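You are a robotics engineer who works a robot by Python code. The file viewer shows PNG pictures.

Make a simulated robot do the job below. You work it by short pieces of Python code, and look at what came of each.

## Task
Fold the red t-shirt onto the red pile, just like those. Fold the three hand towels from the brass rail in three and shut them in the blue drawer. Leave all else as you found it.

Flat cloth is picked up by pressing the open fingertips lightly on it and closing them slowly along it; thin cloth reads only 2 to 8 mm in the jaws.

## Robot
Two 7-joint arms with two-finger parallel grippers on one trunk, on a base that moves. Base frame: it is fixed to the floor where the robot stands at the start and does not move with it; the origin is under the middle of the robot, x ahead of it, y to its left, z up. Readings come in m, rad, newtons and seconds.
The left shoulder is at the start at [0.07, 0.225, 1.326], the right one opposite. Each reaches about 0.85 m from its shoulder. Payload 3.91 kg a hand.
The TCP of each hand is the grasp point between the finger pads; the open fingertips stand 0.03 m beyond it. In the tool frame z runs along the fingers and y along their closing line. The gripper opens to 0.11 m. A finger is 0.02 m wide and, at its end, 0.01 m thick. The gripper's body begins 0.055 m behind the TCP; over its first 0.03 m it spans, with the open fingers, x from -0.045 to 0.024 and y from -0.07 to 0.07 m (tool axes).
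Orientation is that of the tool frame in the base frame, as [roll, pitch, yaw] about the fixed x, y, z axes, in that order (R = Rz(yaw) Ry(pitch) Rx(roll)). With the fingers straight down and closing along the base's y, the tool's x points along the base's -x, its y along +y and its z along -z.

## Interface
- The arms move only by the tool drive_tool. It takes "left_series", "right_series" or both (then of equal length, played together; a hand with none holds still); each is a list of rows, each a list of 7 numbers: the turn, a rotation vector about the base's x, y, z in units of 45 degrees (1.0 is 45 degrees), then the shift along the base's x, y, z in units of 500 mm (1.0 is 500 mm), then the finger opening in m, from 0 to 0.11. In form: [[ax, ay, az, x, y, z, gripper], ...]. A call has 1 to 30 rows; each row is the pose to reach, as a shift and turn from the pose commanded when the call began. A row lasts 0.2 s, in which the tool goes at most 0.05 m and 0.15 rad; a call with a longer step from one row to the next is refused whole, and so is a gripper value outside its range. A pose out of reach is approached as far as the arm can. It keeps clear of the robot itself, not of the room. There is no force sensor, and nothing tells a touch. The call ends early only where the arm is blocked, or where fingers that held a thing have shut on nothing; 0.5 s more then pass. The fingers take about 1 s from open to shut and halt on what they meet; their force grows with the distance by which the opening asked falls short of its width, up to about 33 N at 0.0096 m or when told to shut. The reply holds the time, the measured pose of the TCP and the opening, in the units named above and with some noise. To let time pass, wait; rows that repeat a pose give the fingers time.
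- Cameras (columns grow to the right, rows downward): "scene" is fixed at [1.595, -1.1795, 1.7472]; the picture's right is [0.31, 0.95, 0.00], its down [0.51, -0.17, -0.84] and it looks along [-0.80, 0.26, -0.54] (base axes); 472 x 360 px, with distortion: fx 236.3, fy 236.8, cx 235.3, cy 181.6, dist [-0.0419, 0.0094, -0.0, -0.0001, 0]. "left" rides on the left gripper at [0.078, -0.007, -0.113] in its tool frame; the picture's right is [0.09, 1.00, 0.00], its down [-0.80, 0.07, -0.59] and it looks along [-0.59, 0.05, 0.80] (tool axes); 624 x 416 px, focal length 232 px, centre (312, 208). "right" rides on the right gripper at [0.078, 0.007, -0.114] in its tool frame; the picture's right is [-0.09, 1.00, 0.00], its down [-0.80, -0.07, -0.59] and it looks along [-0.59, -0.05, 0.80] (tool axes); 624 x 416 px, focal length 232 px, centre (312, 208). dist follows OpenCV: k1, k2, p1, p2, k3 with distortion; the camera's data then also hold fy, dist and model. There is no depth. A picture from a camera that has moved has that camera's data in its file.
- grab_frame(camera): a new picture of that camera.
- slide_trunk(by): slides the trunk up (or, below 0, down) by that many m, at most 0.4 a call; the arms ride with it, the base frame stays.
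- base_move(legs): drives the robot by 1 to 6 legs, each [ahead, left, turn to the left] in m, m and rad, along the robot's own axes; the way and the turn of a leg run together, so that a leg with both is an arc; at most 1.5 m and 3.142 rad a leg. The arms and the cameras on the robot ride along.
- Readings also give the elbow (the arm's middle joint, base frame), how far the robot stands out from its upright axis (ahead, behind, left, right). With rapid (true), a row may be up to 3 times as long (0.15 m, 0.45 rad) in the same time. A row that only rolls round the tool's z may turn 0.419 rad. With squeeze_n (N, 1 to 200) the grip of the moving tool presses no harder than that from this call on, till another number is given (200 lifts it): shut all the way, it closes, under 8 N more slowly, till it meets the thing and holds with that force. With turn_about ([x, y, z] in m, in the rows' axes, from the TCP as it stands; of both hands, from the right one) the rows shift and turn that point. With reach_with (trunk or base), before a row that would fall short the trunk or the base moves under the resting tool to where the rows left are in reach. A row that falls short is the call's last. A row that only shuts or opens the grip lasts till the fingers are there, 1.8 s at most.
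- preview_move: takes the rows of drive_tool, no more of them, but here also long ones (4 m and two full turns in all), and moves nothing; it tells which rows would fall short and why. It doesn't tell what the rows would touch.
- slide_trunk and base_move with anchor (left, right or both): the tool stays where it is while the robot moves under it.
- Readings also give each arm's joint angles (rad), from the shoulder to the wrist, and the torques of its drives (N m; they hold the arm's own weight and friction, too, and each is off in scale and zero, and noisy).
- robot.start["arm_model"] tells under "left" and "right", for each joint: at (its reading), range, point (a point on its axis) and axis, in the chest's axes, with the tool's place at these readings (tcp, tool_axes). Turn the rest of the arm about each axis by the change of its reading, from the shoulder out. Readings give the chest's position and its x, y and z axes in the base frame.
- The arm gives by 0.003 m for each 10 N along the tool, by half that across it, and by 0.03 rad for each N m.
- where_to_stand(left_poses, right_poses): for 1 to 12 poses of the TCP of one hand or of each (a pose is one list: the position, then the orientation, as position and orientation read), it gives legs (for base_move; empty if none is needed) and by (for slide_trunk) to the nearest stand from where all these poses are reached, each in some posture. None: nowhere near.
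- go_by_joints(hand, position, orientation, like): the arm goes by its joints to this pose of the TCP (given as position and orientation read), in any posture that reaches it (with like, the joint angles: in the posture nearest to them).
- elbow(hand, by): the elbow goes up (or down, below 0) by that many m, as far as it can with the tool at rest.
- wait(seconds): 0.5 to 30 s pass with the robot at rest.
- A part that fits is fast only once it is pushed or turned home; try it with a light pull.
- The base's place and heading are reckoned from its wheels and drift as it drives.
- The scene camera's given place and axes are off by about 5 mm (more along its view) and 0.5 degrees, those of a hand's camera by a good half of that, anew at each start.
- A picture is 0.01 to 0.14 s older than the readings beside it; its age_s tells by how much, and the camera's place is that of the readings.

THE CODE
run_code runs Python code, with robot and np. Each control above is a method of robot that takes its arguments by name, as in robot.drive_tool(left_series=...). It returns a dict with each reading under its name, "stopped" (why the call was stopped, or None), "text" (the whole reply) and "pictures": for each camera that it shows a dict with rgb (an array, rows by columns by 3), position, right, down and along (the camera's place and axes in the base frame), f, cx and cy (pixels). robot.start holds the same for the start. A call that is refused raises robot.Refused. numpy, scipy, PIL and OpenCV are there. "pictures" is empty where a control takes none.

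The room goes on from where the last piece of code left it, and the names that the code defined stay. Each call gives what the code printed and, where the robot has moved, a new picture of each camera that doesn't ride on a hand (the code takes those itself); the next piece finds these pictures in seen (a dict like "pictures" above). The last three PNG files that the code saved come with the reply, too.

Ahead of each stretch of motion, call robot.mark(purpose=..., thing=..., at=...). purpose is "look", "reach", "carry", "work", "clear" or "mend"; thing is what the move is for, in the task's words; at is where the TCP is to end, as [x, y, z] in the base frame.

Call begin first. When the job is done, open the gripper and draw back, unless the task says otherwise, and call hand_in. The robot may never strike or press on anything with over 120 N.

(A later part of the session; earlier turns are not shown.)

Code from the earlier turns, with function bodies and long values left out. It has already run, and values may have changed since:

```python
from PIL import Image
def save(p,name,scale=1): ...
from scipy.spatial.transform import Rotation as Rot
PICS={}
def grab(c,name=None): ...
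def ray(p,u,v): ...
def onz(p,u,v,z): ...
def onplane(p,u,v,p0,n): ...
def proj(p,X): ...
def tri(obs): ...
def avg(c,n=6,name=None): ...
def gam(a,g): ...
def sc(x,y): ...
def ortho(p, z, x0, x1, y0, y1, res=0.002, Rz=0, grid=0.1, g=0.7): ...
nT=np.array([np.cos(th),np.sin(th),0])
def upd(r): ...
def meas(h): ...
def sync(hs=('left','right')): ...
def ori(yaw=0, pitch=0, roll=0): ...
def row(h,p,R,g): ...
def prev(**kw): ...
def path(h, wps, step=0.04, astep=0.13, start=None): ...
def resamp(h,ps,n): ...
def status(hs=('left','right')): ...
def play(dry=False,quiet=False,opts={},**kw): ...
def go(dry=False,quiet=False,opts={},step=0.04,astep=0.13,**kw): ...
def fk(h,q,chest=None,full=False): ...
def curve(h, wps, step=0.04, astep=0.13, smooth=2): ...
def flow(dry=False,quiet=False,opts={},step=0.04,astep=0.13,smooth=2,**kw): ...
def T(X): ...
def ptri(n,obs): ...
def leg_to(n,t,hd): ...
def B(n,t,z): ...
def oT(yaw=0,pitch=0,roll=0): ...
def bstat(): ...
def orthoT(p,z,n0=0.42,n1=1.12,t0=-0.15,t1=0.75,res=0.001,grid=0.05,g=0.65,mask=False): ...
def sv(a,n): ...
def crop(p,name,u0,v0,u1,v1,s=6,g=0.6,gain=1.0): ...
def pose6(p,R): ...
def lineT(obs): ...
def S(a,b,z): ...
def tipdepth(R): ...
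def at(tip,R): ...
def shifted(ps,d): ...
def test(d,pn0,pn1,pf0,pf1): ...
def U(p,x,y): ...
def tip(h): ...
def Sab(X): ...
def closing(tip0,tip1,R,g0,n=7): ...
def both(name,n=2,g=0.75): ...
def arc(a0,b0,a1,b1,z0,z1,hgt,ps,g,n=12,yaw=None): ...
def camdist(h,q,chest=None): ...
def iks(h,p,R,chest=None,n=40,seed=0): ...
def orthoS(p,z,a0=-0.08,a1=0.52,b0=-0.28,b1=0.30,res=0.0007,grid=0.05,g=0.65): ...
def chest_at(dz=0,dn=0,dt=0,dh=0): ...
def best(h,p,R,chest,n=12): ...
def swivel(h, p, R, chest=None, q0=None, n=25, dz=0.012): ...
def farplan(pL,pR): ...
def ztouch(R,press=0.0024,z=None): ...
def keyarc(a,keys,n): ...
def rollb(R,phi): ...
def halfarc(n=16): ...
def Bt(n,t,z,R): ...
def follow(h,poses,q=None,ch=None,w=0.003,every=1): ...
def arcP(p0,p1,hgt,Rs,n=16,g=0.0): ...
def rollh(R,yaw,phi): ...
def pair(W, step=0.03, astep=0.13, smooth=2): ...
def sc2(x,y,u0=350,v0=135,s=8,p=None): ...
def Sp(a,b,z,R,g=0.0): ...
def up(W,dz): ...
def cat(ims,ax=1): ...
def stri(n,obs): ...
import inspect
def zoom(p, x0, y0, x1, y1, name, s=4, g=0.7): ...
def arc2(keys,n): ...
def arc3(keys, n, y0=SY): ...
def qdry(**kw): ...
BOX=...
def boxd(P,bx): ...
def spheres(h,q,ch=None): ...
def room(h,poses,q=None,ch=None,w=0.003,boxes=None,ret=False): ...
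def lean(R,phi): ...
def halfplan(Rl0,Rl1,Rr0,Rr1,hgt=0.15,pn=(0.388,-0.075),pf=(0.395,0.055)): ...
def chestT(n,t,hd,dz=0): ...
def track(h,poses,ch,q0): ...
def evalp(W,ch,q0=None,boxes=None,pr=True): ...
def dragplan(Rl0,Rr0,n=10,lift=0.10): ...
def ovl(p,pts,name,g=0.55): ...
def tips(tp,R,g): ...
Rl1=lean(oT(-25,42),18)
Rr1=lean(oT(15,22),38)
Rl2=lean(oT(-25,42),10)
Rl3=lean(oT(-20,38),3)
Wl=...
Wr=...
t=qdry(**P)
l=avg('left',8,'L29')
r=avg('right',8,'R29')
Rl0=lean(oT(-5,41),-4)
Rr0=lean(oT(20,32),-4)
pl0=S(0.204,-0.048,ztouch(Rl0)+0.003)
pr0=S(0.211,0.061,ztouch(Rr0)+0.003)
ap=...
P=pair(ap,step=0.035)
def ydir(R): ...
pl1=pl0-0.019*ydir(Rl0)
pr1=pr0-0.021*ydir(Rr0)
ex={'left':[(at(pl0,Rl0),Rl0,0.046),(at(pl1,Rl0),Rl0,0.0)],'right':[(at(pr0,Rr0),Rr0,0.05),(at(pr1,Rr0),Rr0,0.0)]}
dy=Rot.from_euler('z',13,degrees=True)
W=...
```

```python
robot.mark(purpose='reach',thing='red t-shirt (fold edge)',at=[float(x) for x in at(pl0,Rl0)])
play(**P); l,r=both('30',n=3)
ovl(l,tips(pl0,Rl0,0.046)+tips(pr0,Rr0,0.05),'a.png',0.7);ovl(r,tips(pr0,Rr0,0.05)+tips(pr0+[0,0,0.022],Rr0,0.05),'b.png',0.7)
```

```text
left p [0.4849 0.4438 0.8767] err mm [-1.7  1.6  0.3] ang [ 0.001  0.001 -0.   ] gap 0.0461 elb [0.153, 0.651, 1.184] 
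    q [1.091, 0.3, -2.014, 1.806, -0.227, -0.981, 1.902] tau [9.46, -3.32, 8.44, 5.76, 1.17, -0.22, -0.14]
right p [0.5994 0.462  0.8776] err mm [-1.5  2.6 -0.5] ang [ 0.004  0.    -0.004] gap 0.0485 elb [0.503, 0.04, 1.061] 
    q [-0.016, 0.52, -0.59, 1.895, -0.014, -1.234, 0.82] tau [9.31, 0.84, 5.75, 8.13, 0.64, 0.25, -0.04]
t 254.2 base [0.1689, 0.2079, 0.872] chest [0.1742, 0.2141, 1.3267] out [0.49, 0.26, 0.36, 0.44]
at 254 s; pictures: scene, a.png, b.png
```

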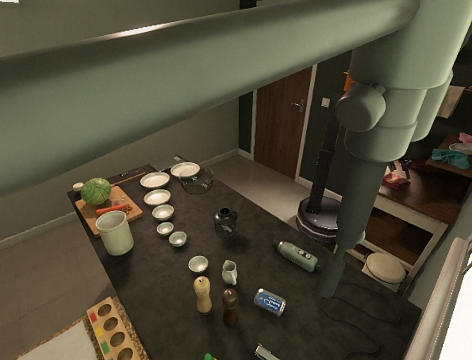

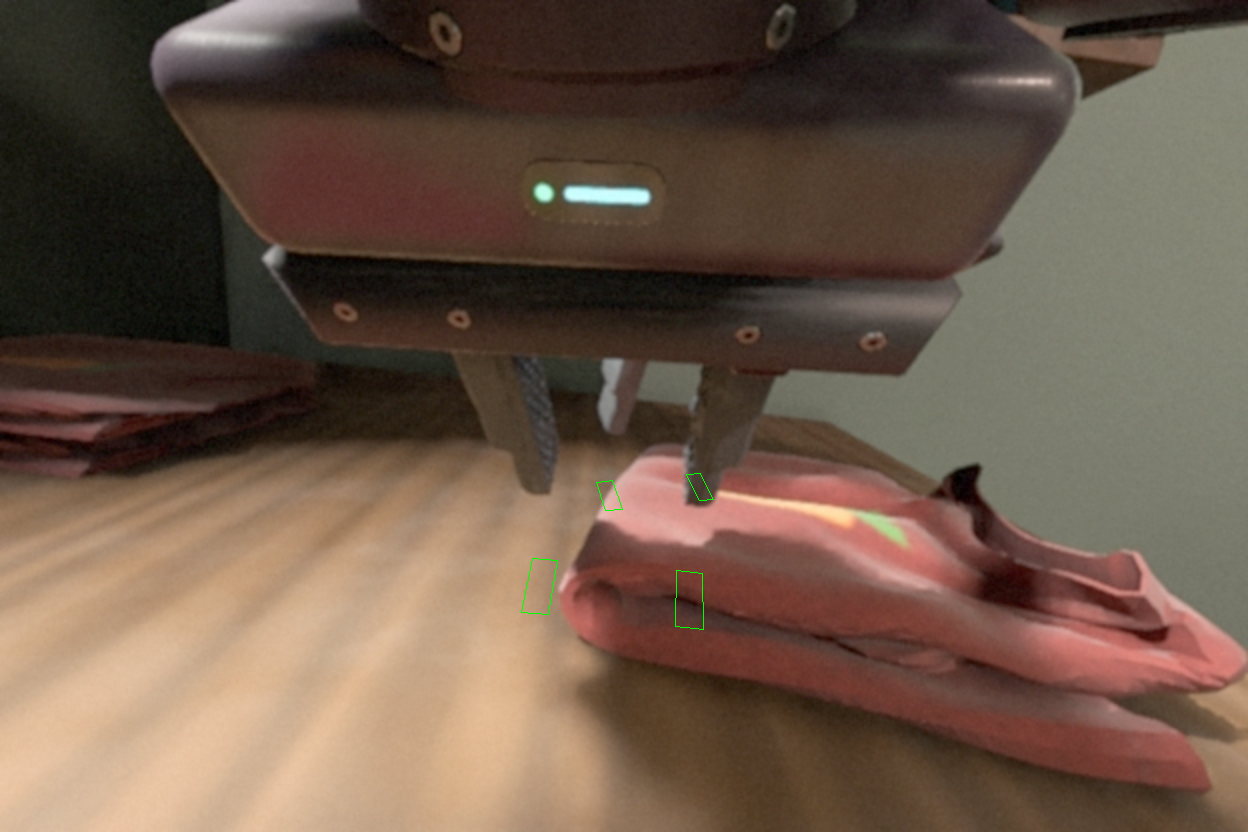

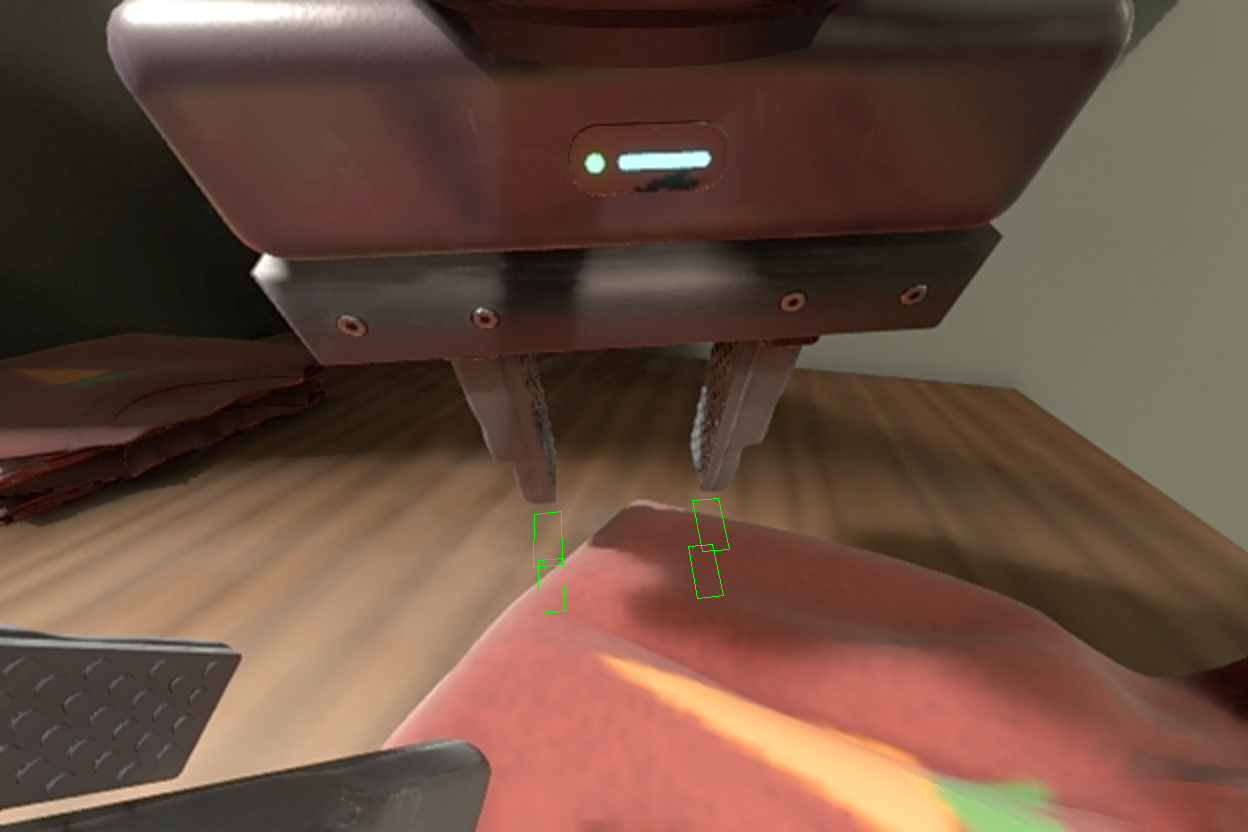

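```python
pr0=S(0.214,0.062,ztouch(Rr0)+0.003); pl0=S(0.203,-0.047,ztouch(Rl0)+0.003)
pl1=pl0-0.018*ydir(Rl0); pr1=pr0-0.019*ydir(Rr0)
dn={'left':[(at(pl0+[0,0,0.014],Rl0),Rl0,0.046),(at(pl0,Rl0),Rl0,0.046)],'right':[(at(pr0+[0,0,0.014],Rr0),Rr0,0.05),(at(pr0,Rr0),Rr0,0.05)]}
P=pair(dn,step=0.013,smooth=1)
cl=closing(pl0,pl1,Rl0,0.046,6); cr=closing(pr0,pr1,Rr0,0.05,6)
play(left=P['left']+cl,right=P['right']+cr,opts={'squeeze_n':18}); l,r=both('31',n=2)
```

```text
left p [0.494  0.4266 0.8351] err mm [0.1 2.2 3.7] ang [ 0.006 -0.009  0.002] gap 0.0093 elb [0.175, 0.627, 1.167] 
    q [1.035, 0.19, -2.103, 1.648, -0.089, -0.951, 1.862] tau [6.5, -3.24, 3.67, 4.18, -0.29, 0.22, -0.14]
right p [0.6128 0.4525 0.838 ] err mm [-2.1  3.4  4.9] ang [ 0.002 -0.006 -0.002] gap 0.0085 elb [0.506, 0.037, 1.064] 
    q [-0.016, 0.538, -0.614, 1.782, 0.01, -1.112, 0.822] tau [4.57, 1.92, 3.08, 3.44, 0.0, -0.35, -0.01]
t 257.6 base [0.169, 0.2079, 0.872] chest [0.1724, 0.2127, 1.3273] out [0.49, 0.26, 0.33, 0.45]
at 258 s; pictures: scene, a.png, b.png
```

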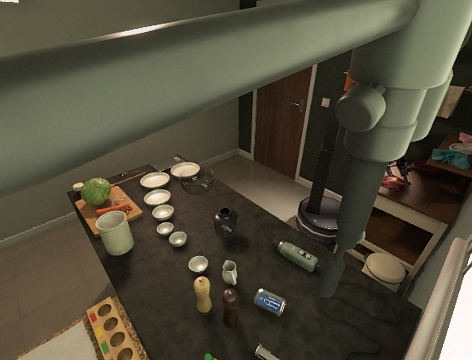

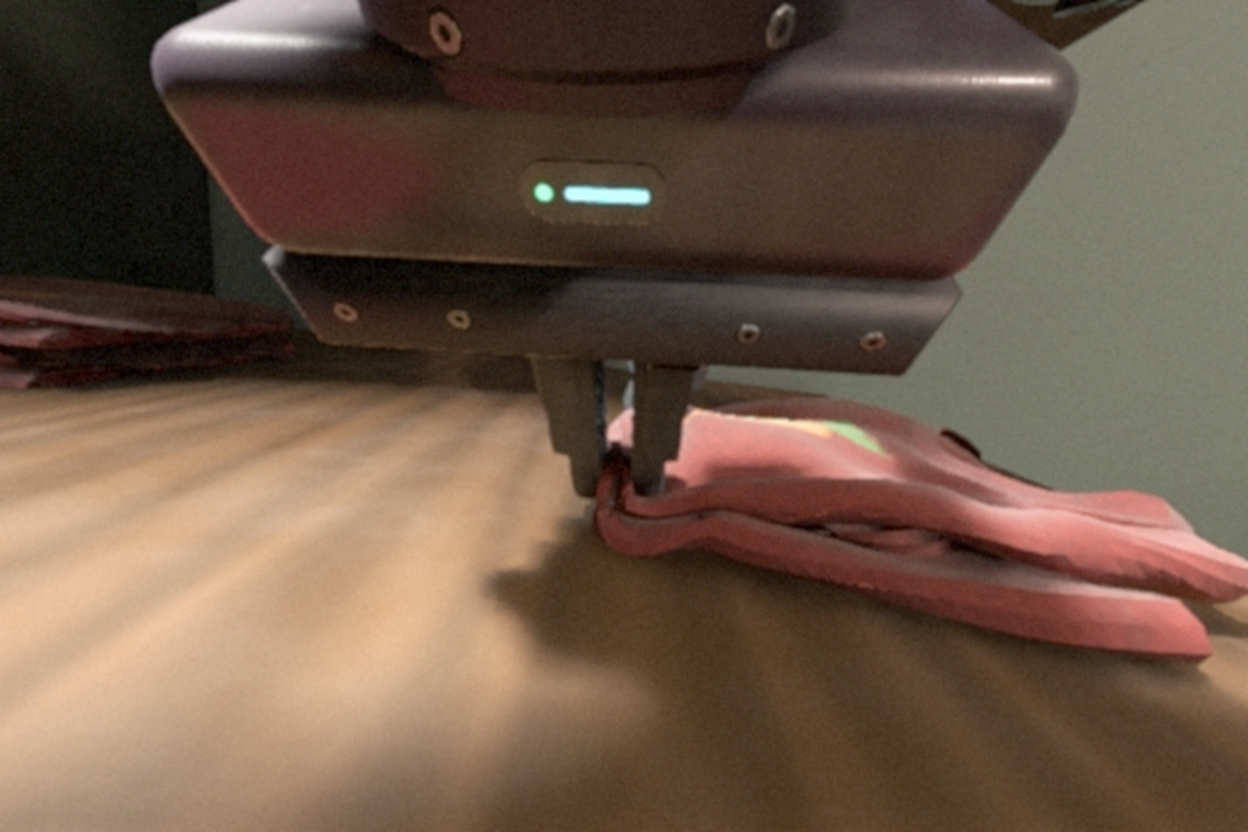

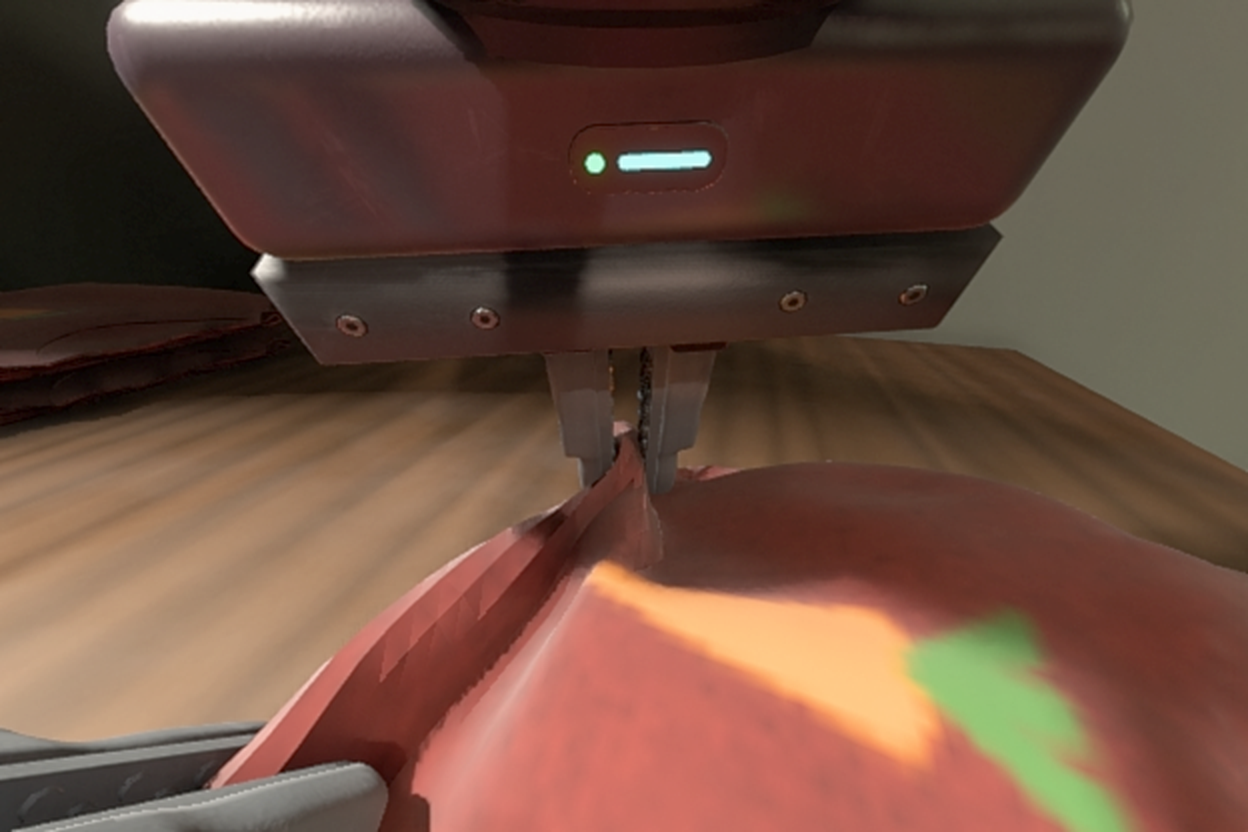

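```python
c0=0.5*(tip('left')+tip('right')); dl=tip('left')-c0; dr=tip('right')-c0
dl[2]=dr[2]=0
print(T(c0),T(dl),T(dr), np.degrees(np.arctan2(T(dr)[1],T(dr)[0])))
def hold(n,t,z,yaw,le):
    Z=Rot.from_euler('z',yaw,degrees=True); c=B(n,t,z); o={}
    for h,d,R in (('left',dl,Rl0),('right',dr,Rr0)):
        R_=rollh(Z*R,yaw-13,le); o[h]=(at(c+Z.apply(d)*1.01,R_),R_,0.0)
    return o
def seq(keys): 
    hs=[hold(*k) for k in keys]; return {h:[x[h] for x in hs] for h in ('left','right')}
n0,t0,_=T(c0)
P=pair(seq([(n0+0.003,t0+0.008,0.828,0,0),(0.745,0.225,0.845,3,1),(0.79,0.29,0.852,9,2),(0.80,0.335,0.858,12,3)]),step=0.025)
t=qdry(**P);print(len(P['left']),t);room('left',P['left']);room('right',P['right'])
if 'fall short' not in t:
    robot.mark(purpose='carry',thing='red t-shirt (onto the red pile)',at=[float(x) for x in hold(0.80,0.605,0.84,13,10)['left'][0]])
    play(**P); l,r=both('32',n=2); S1=avg('scene',4); crop(S1,'c.png',370,135,472,225,s=8)
```

```text
[0.7044 0.1647 0.8123] [-0.0569  0.01    0.    ] [ 0.0569 -0.01    0.    ] -9.918166434918595
10 every row is in reach
left {'table': (0.059, 'cam', 0)}
right {'shelf': (0.067, 'wrist', 9)}
left p [0.5129 0.6067 0.8806] err mm [-1.8  1.6 -0.1] ang [ 0.003  0.001 -0.001] gap 0.0077 elb [0.125, 0.672, 1.206] 
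    q [1.145, 0.426, -1.874, 1.602, -0.365, -0.822, 1.962] tau [11.58, -1.51, 8.43, 3.86, 1.04, -0.32, -0.15]
right p [0.6245 0.6579 0.8838] err mm [-2.1  2.5  0.2] ang [-0.004 -0.001 -0.004] gap 0.0074 elb [0.506, 0.22, 1.0699] 
    q [0.478, 0.124, -0.604, 1.236, -0.208, -1.07, 0.686] tau [18.59, -2.56, 6.03, 8.34, 0.74, 0.76, -0.1]
t 260.4 base [0.1689, 0.2079, 0.872] chest [0.1747, 0.2155, 1.3273] out [0.66, 0.26, 0.4, 0.33]
at 261 s; pictures: scene, a.png, b.png, c.png
```

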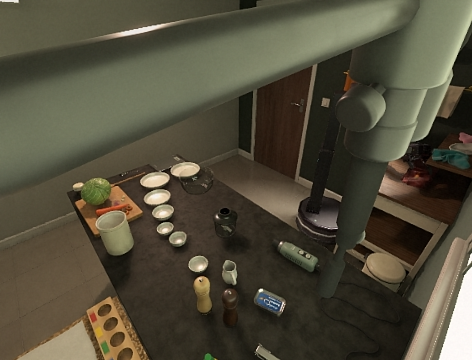

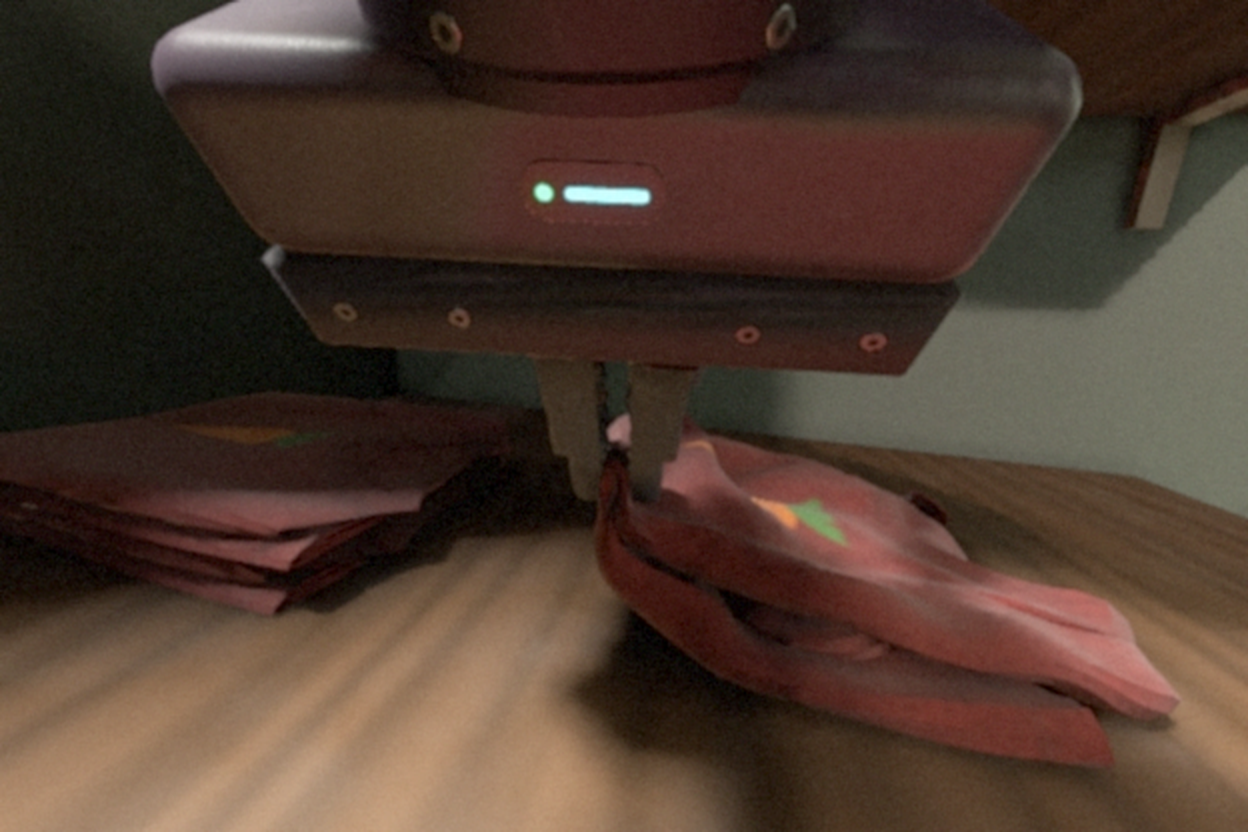

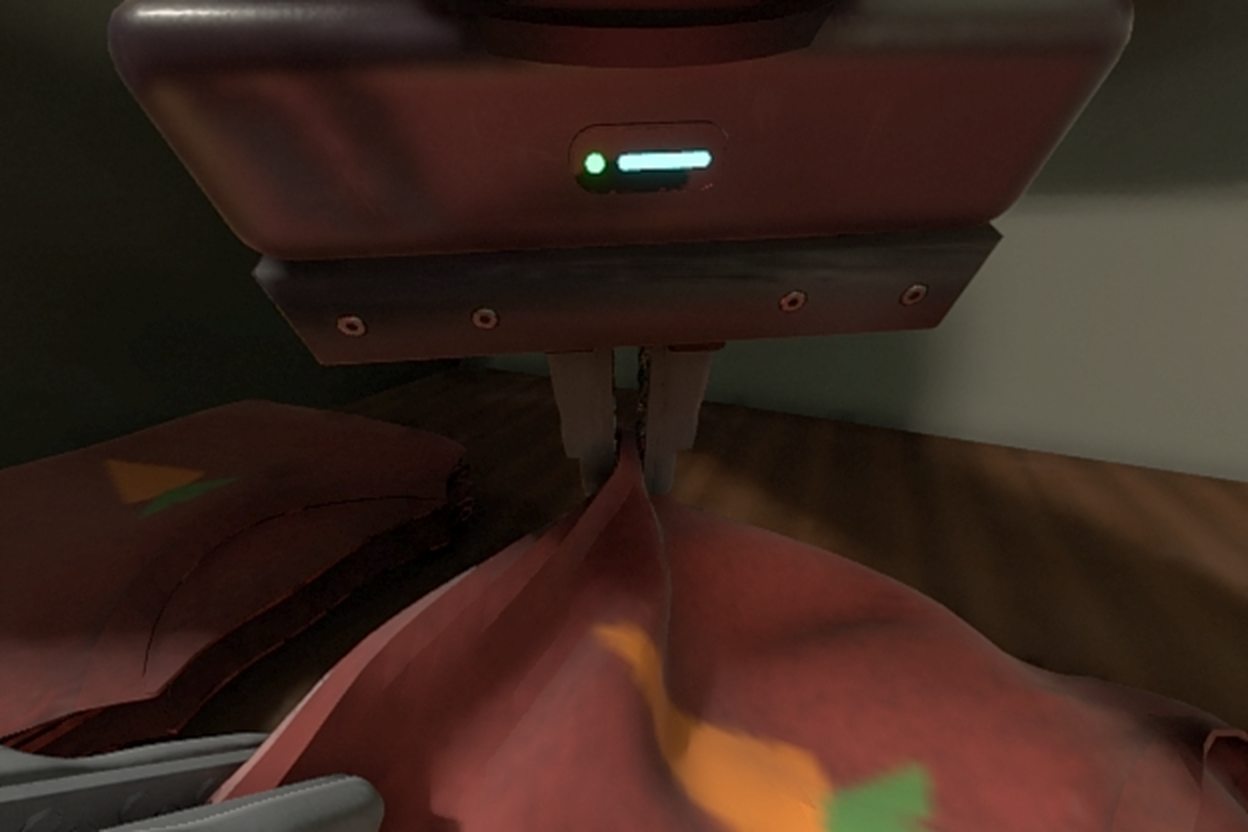

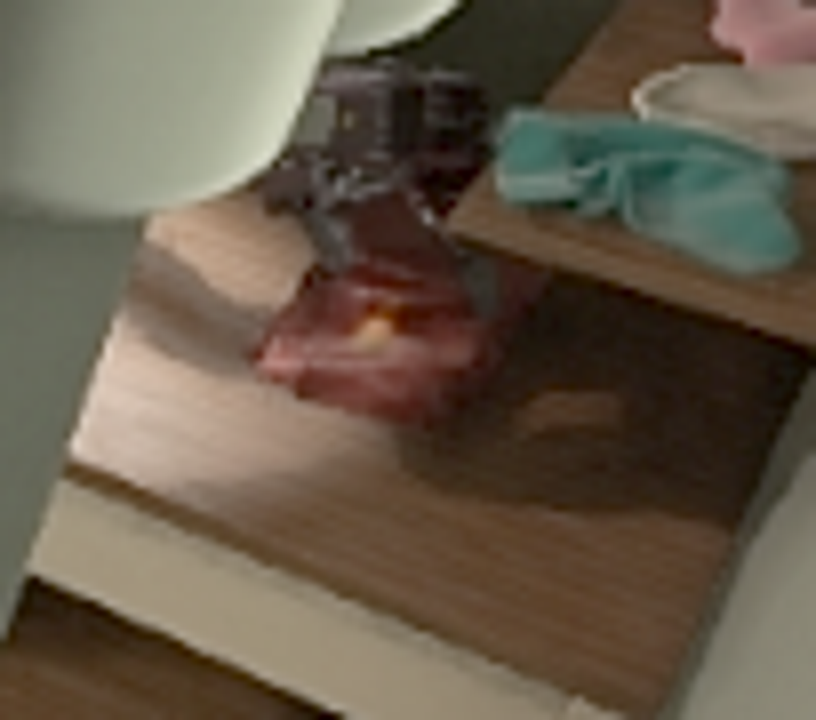

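```python
lg=leg_to(0.268,0.15,50); print(lg)
r_=robot.base_move(legs=[lg],anchor='both'); print(r_['stopped']); upd(r_); sync(); status(); bstat()
l2,r2=both('33',n=4)
for nm,p0_,p1_,xy in [('pile tip',l,l2,None)]: pass
print(T(tip('left')),T(tip('right')))
a=orthoT(l2,0.825,n0=0.62,n1=0.98,t0=0.12,t1=0.70,res=0.0006,g=0.5); b=orthoT(r2,0.825,n0=0.62,n1=0.98,t0=0.12,t1=0.70,res=0.0006,g=0.45)
Image.fromarray(np.r_[a,b]).save('c.png')
```

```text
[0.04186310720747392, 0.009764845796102409, 0.4369969389957472]
None
left p [0.5155 0.6052 0.8803] err mm [0. 0. 0.] ang [0. 0. 0.] gap 0.0077 elb [0.096, 0.617, 1.179] 
    q [1.073, -0.089, -1.881, 1.319, -0.414, -0.728, 1.796] tau [10.52, -6.07, 8.54, 4.37, 1.11, -0.38, -0.04]
right p [0.6275 0.6558 0.8831] err mm [0. 0. 0.] ang [0. 0. 0.] gap 0.0074 elb [0.53, 0.215, 1.052] 
    q [-0.126, 0.415, -0.031, 1.792, -0.328, -1.114, 0.834] tau [9.71, 3.99, 6.66, 8.31, 0.89, 0.59, -0.07]
t 264.6 base [0.1802, 0.254, 1.303] chest [0.185, 0.2569, 1.3263] out [0.53, 0.26, 0.28, 0.41]
base T [0.2707 0.154  0.    ] 49.65640070554626
left T [0.723  0.3306 0.8803] elbow T [0.3478 0.5186 1.179 ]
right T [0.8459 0.3292 0.8831] elbow T [ 0.5712 -0.0291  1.052 ]
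[0.7424 0.3327 0.8576] [0.8593 0.3372 0.8575]
at 265 s; pictures: scene, a.png, b.png, c.png
```

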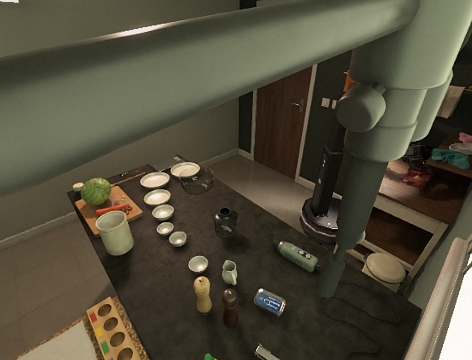

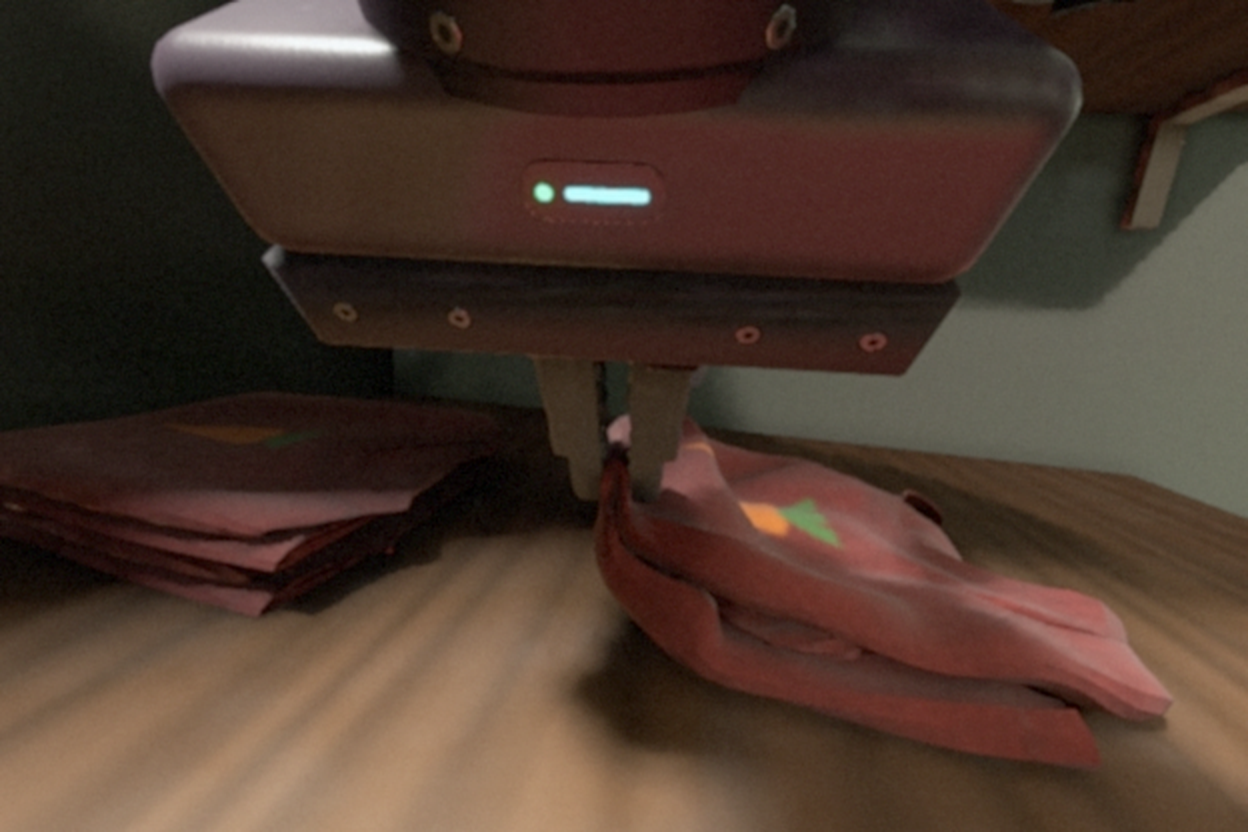

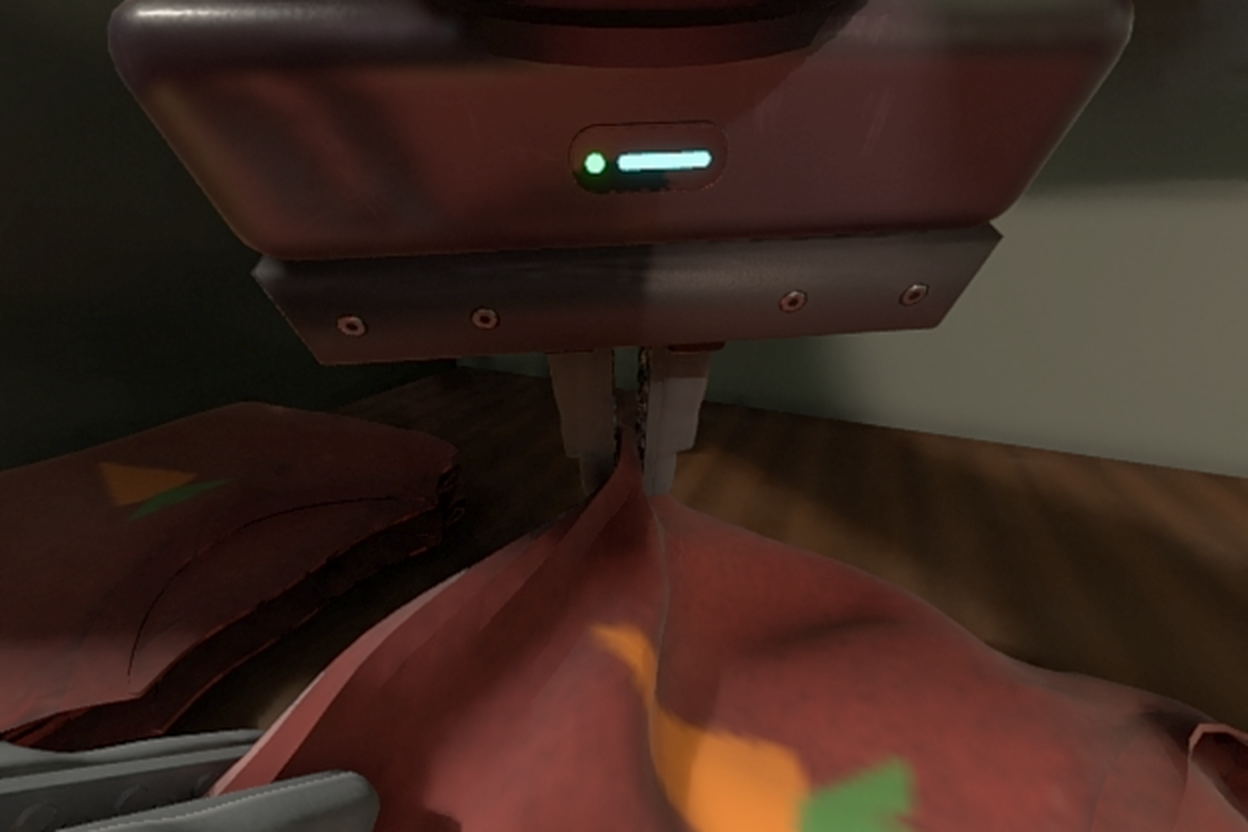

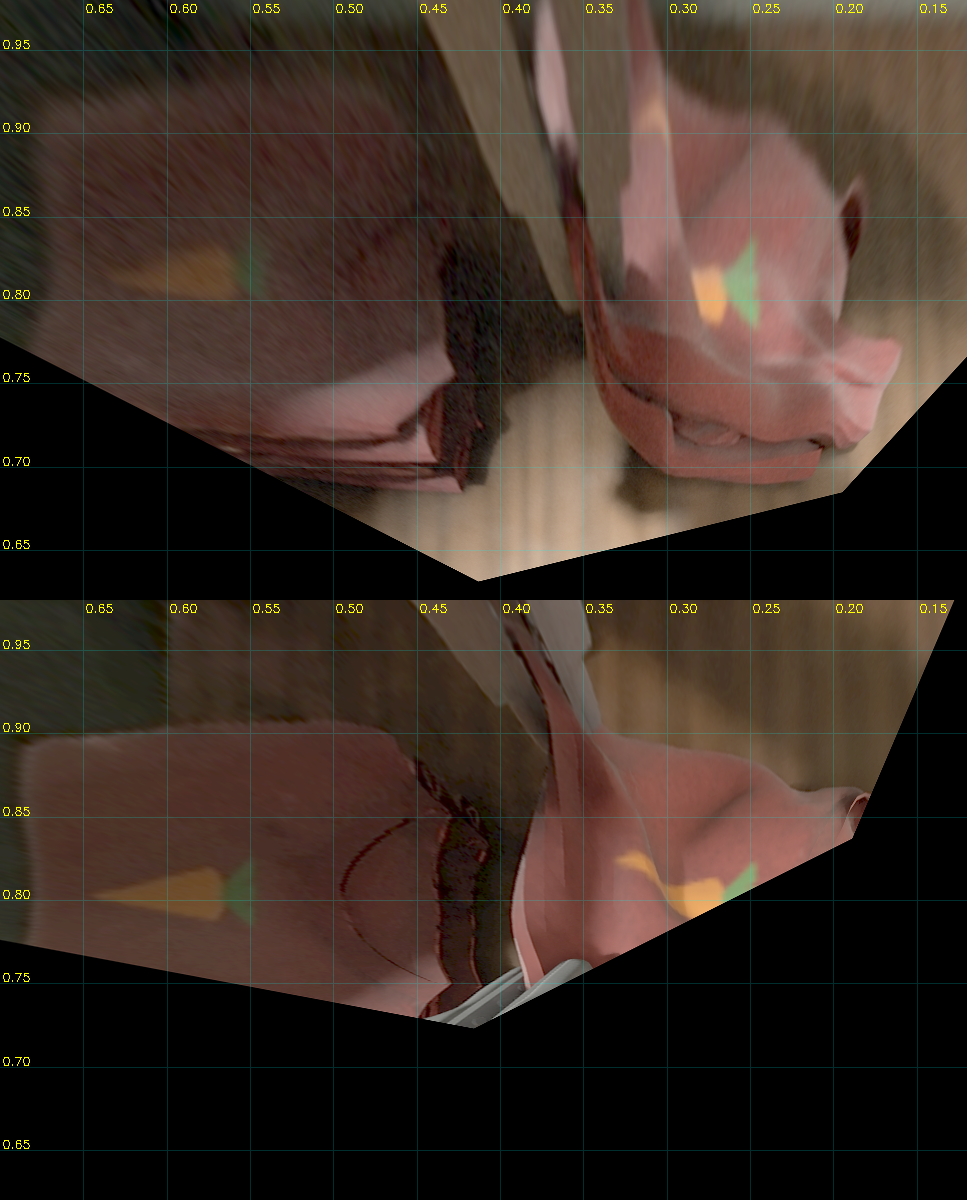

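```python
def ttri(n,obs):
    X,e=tri(obs); print(n,T(X).round(3),[[float(v) for v in x] for x in e]); return T(X)
ttri('pile carrot tip',[U(l2,160,426),U(r2,99,462)])
ttri('pile collar near',[U(l2,412,494),U(r2,133,697)])
ttri('pile leaf far',[U(l2,322,433),U(r2,231,480)])
ttri('before: collar near',[U(l,423,492),U(r,150,697)])
ttri('before: carrot tip',[U(l,168,426),U(r,105,459)])
ttri('packet carrot tip',[U(PICS['L32'],690,443),U(PICS['R32'],596,626)])
ttri('packet leaf far',[U(l2,810,499),U(r2,905,760)])
print('hem near',T(onz(l2,*U(l2,1098,766)[1:],0.804)),'edge',T(onz(l2,*U(l2,730,686)[1:],0.804)))
```

```text
pile carrot tip [0.797 0.615 0.832] [[0.9, 1.9], [-1.3, -2.0]]
pile collar near [0.748 0.418 0.836] [[-0.8, -1.3], [1.5, 2.0]]
pile leaf far [0.817 0.526 0.833] [[0.5, 1.0], [-0.7, -1.2]]
before: collar near [0.748 0.417 0.836] [[-1.1, -1.6], [1.9, 2.6]]
before: carrot tip [0.798 0.616 0.831] [[0.9, 1.8], [-1.3, -1.8]]
packet carrot tip [0.798 0.316 0.858] [[0.3, 0.3], [-0.6, -0.7]]
packet leaf far [0.819 0.25  0.831] [[-1.9, -0.4], [4.5, 2.7]]
hem near [0.7173 0.1924 0.804 ] edge [0.7187 0.2905 0.804 ]
at 265 s; pictures: none, as the robot has not moved
```

```python
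keys=[(0.801,0.375,0.882,12,6),(0.801,0.44,0.895,11.5,10),(0.801,0.52,0.888,11,12),(0.801,0.575,0.866,11,12),(0.801,0.602,0.848,11,10)]
P=pair(seq(keys),step=0.022)
t=qdry(**P);print(len(P['left']),t);room('left',P['left']);room('right',P['right'])
evalp({h:P[h][::3]+P[h][-1:] for h in P},None)
```

```text
14 every row is in reach
left {'wall': (0.021, 'hand', 13)}
right {'shelf': (0.048, 'wrist', 4), 'wall': (0.047, 'hand', 13)}
   left err 0.0 @ 4 cam 0.11 {'wall': (0.021, 'hand', 5)}
   right err 0.0 @ 4 cam 0.108 {}
   arms (np.float64(-0.003), 'hand', 'cam', 0)
at 265 s; pictures: scene
```

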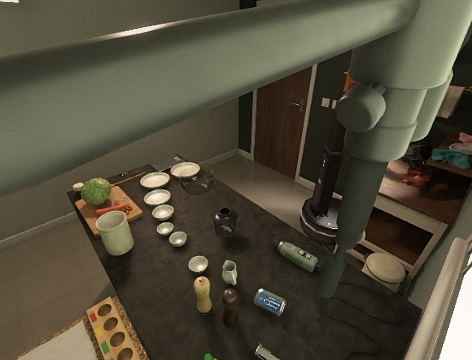

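```python
robot.mark(purpose='carry',thing='red t-shirt (onto the red pile)',at=[float(x) for x in P['left'][-1][0]])
play(**{h:P[h][:12] for h in P}); l,r=both('34',n=4,g=0.55); S1=avg('scene',4); crop(S1,'c.png',370,135,472,225,s=8)
print(T(tip('left')),T(tip('right')))
```

```text
left p [0.4183 0.814  0.8905] err mm [ 0.2 -0.1  0.5] ang [-0.002 -0.002 -0.002] gap 0.0075 elb [0.023, 0.66, 1.225] 
    q [1.244, 0.182, -1.925, 1.203, -0.333, -0.401, 1.583] tau [14.91, -2.1, 8.77, 0.95, 1.07, -0.4, -0.1]
right p [0.5303 0.8612 0.8928] err mm [-0.7 -0.9  0.8] ang [ 0.003 -0.001 -0.001] gap 0.0074 elb [0.506, 0.395, 1.073] 
    q [0.482, 0.197, -0.482, 1.19, -0.017, -1.007, 0.846] tau [18.32, -0.26, 5.7, 8.16, 0.6, 0.77, -0.01]
t 267.5 base [0.1802, 0.254, 1.302] chest [0.1842, 0.2582, 1.3264] out [0.71, 0.26, 0.34, 0.35]
[0.7428 0.5659 0.8684] [0.8584 0.5679 0.8688]
at 268 s; pictures: scene, a.png, b.png, c.png
```

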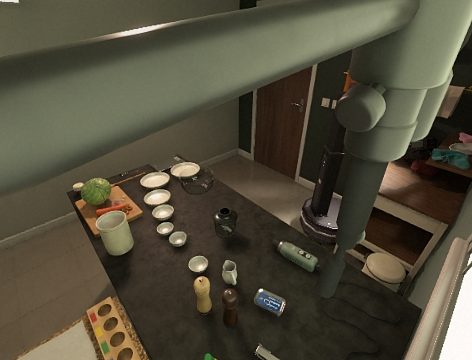

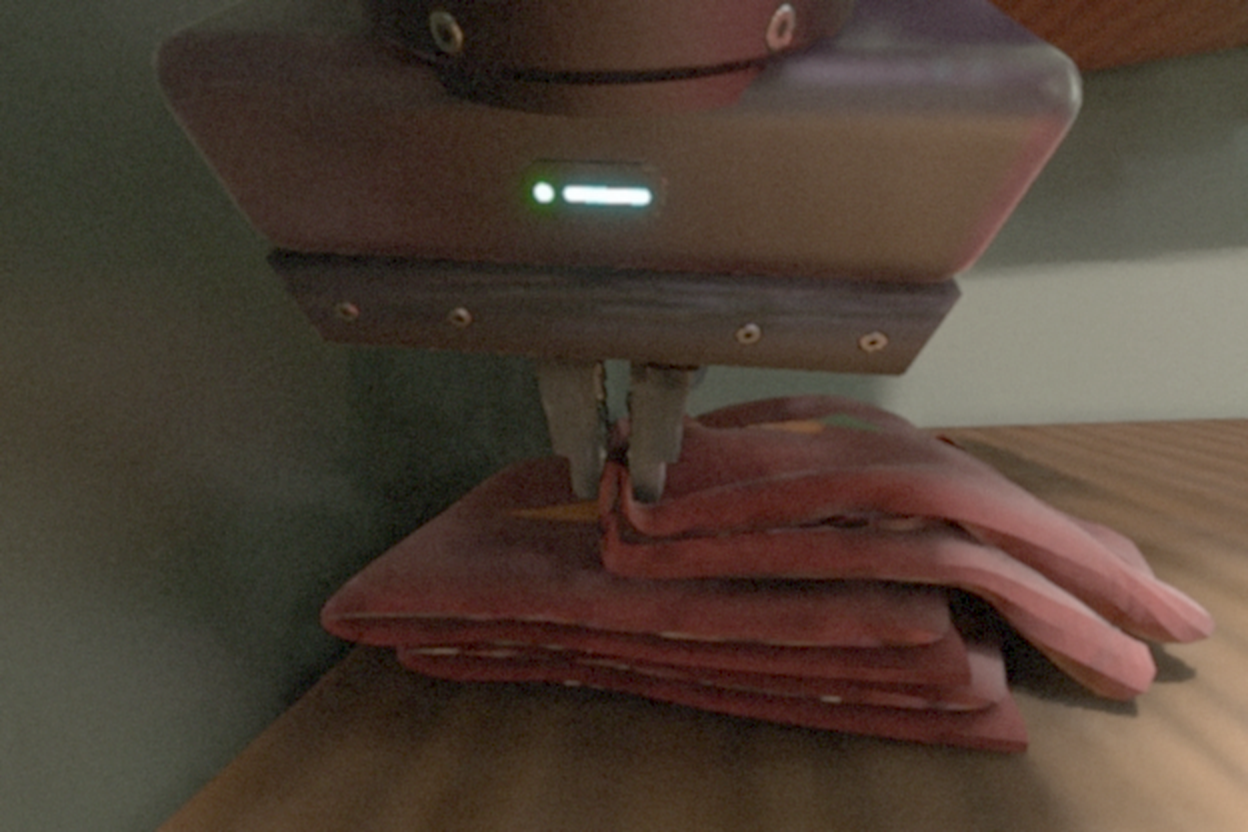

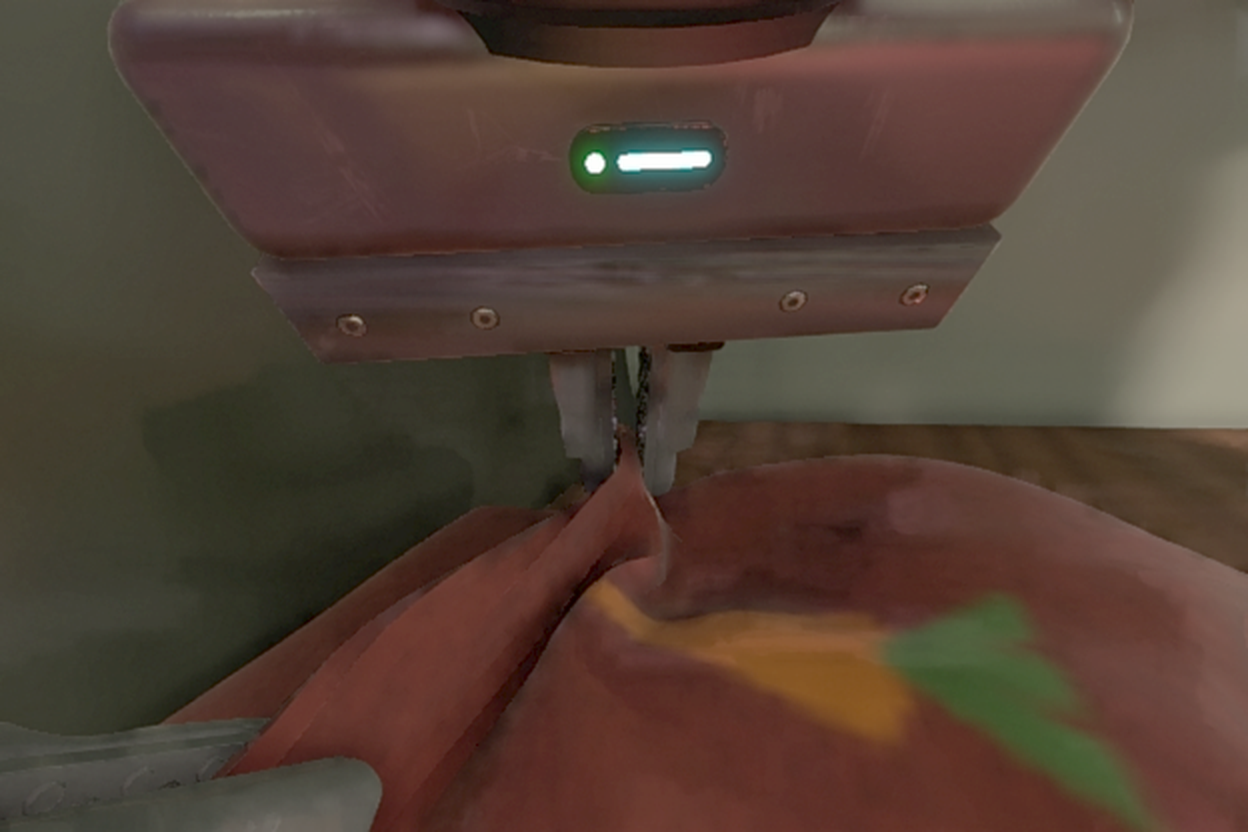

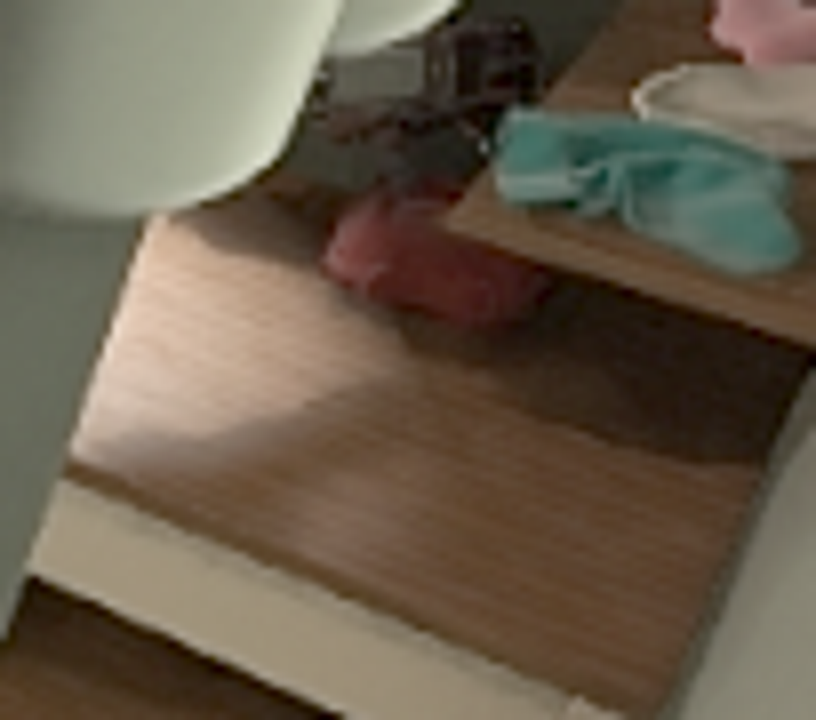

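```python
def onn(p,xy,n): return T(onplane(p,*U(p,*xy)[1:],B(n,0,0),nT))
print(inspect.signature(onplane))
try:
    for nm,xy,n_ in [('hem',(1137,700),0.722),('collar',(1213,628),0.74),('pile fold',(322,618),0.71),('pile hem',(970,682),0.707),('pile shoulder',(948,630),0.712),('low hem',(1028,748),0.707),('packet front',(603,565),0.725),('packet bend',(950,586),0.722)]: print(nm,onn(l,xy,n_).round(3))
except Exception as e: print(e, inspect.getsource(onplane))
for xy in [(165,828),(260,738),(352,650)]: print('wall',T(onz(l,*U(l,*xy)[1:],0.80)).round(3))
print('low hem on table',T(onz(l,*U(l,1028,749)[1:],0.801)))
```

```text
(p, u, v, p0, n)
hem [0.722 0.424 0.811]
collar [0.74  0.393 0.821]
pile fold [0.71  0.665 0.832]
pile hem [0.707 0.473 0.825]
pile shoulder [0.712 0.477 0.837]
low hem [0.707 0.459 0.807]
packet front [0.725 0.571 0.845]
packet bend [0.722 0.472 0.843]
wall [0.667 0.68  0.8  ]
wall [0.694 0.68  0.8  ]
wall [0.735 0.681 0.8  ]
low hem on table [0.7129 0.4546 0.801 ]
at 268 s; pictures: none, as the robot has not moved
```

```python
ttri('pile carrot tip',[U(l2,160,426),U(r2,99,462),U(l,502,515)])
ttri('low hem',[U(l2,262,614),U(l,1028,749)])
ttri('top hem',[U(l2,274,572),U(l,970,684)])
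ttri('top shoulder',[U(l2,262,537),U(l,940,640)])
ttri('far fold corner',[U(l2,240,394),U(r2,243,402),U(l,515,462),U(r,478,507)])
L20=PICS['L20']
Image.fromarray(orthoT(l,0.832,n0=0.62,n1=0.98,t0=0.32,t1=0.72,res=0.0005,g=0.5)).save('a.png')
```

```text
pile carrot tip [0.807 0.641 0.826] [[8.7, 1.0], [-6.3, 1.2], [-3.7, -1.1]]
low hem [0.713 0.455 0.8  ] [[-0.6, 1.1], [-0.6, -1.7]]
top hem [0.726 0.462 0.808] [[-0.7, 1.3], [-0.5, -1.9]]
top shoulder [0.729 0.47  0.82 ] [[-0.7, 1.4], [-0.4, -1.9]]
far fold corner [0.888 0.672 0.829] [[3.7, 1.1], [0.3, 0.6], [0.3, -1.4], [-5.2, 0.7]]
at 268 s; pictures: a.png
```

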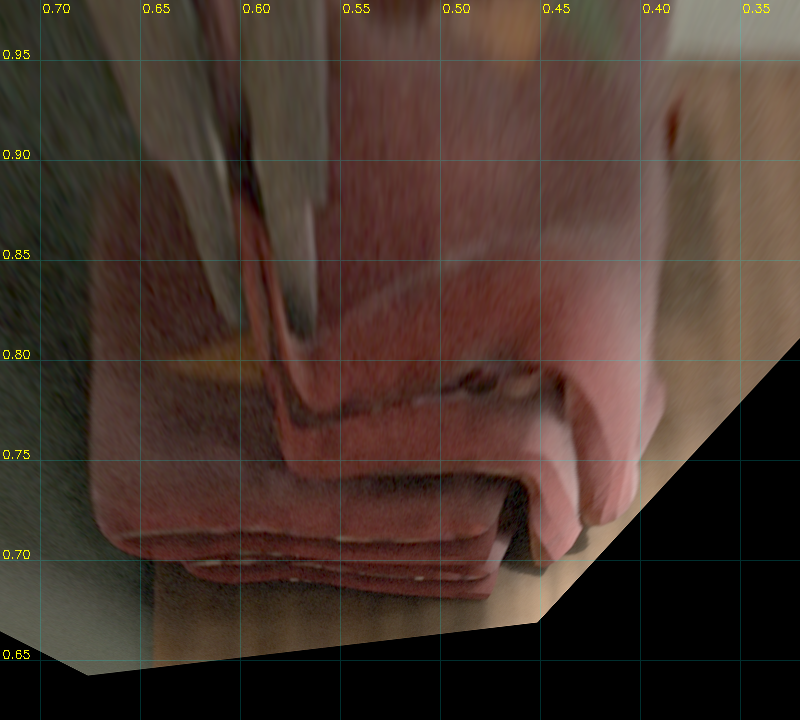

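```python
BOX['wall']=((-2,0.68,0),(2,1.0,2.5))
keys=[(0.801,0.60,0.868,11,22),(0.801,0.632,0.858,11,30)]
P=pair(seq(keys),step=0.015)
keys2=[(0.801,0.632,0.846,11,30),(0.801,0.605,0.846,11,20)]
t=qdry(**{h:P[h]+seq(keys2)[h] for h in P});print(len(P['left']),t);room('left',P['left']);room('right',P['right'])
for k in keys+keys2:
    p,R,g=hold(*k)['left']; M=R.as_matrix()
    print(k,max(T(p+M@np.array([x,y,z]))[1] for x in (-0.045,0.024) for y,z in ((0.07,-0.055),(0.085,-0.085),(0.085,-0.12))).round(3))
```

```text
5 every row is in reach
left {'wall': (0.017, 'hand', 4), 'table': (0.078, 'cam', 4)}
right {'shelf': (0.07, 'wrist', 0), 'wall': (0.043, 'hand', 4), 'table': (0.074, 'cam', 4)}
(0.801, 0.6, 0.868, 11, 22) 0.648
(0.801, 0.632, 0.858, 11, 30) 0.667
(0.801, 0.632, 0.846, 11, 30) 0.667
(0.801, 0.605, 0.846, 11, 20) 0.656
at 268 s; pictures: scene
```

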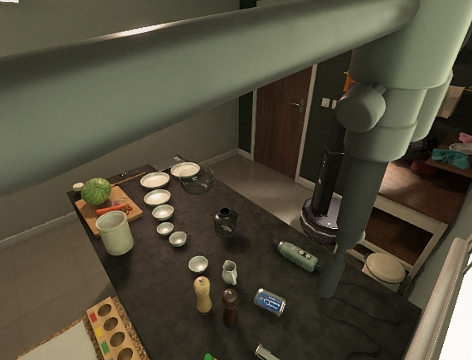

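```python
play(**P); l,r=both('35',n=6,g=0.55)
print(T(tip('left')),T(tip('right')))
Image.fromarray(orthoT(l,0.832,n0=0.62,n1=0.98,t0=0.32,t1=0.72,res=0.0005,g=0.5)).save('c.png')
```

```text
left p [0.3948 0.8649 0.88  ] err mm [ 1.5 -1.7  2.9] ang [ 0.    -0.009 -0.006] gap 0.0074 elb [0.039, 0.657, 1.224] 
    q [1.255, 0.124, -2.089, 1.087, -0.168, -0.541, 1.429] tau [13.0, 0.56, 4.81, -1.72, 0.05, -0.66, -0.18]
right p [0.5067 0.913  0.8807] err mm [ 0.3 -1.3  3.6] ang [ 0.001 -0.003 -0.006] gap 0.0074 elb [0.481, 0.415, 1.076] 
    q [0.524, 0.098, -0.461, 0.965, 0.049, -0.579, 0.901] tau [17.58, -1.92, 3.34, 6.91, 0.28, 0.77, 0.03]
t 269.6 base [0.1802, 0.2539, 1.302] chest [0.1835, 0.2559, 1.3265] out [0.76, 0.26, 0.32, 0.32]
[0.7435 0.6285 0.861 ] [0.8592 0.6317 0.8617]
at 270 s; pictures: scene, a.png, b.png, c.png
```

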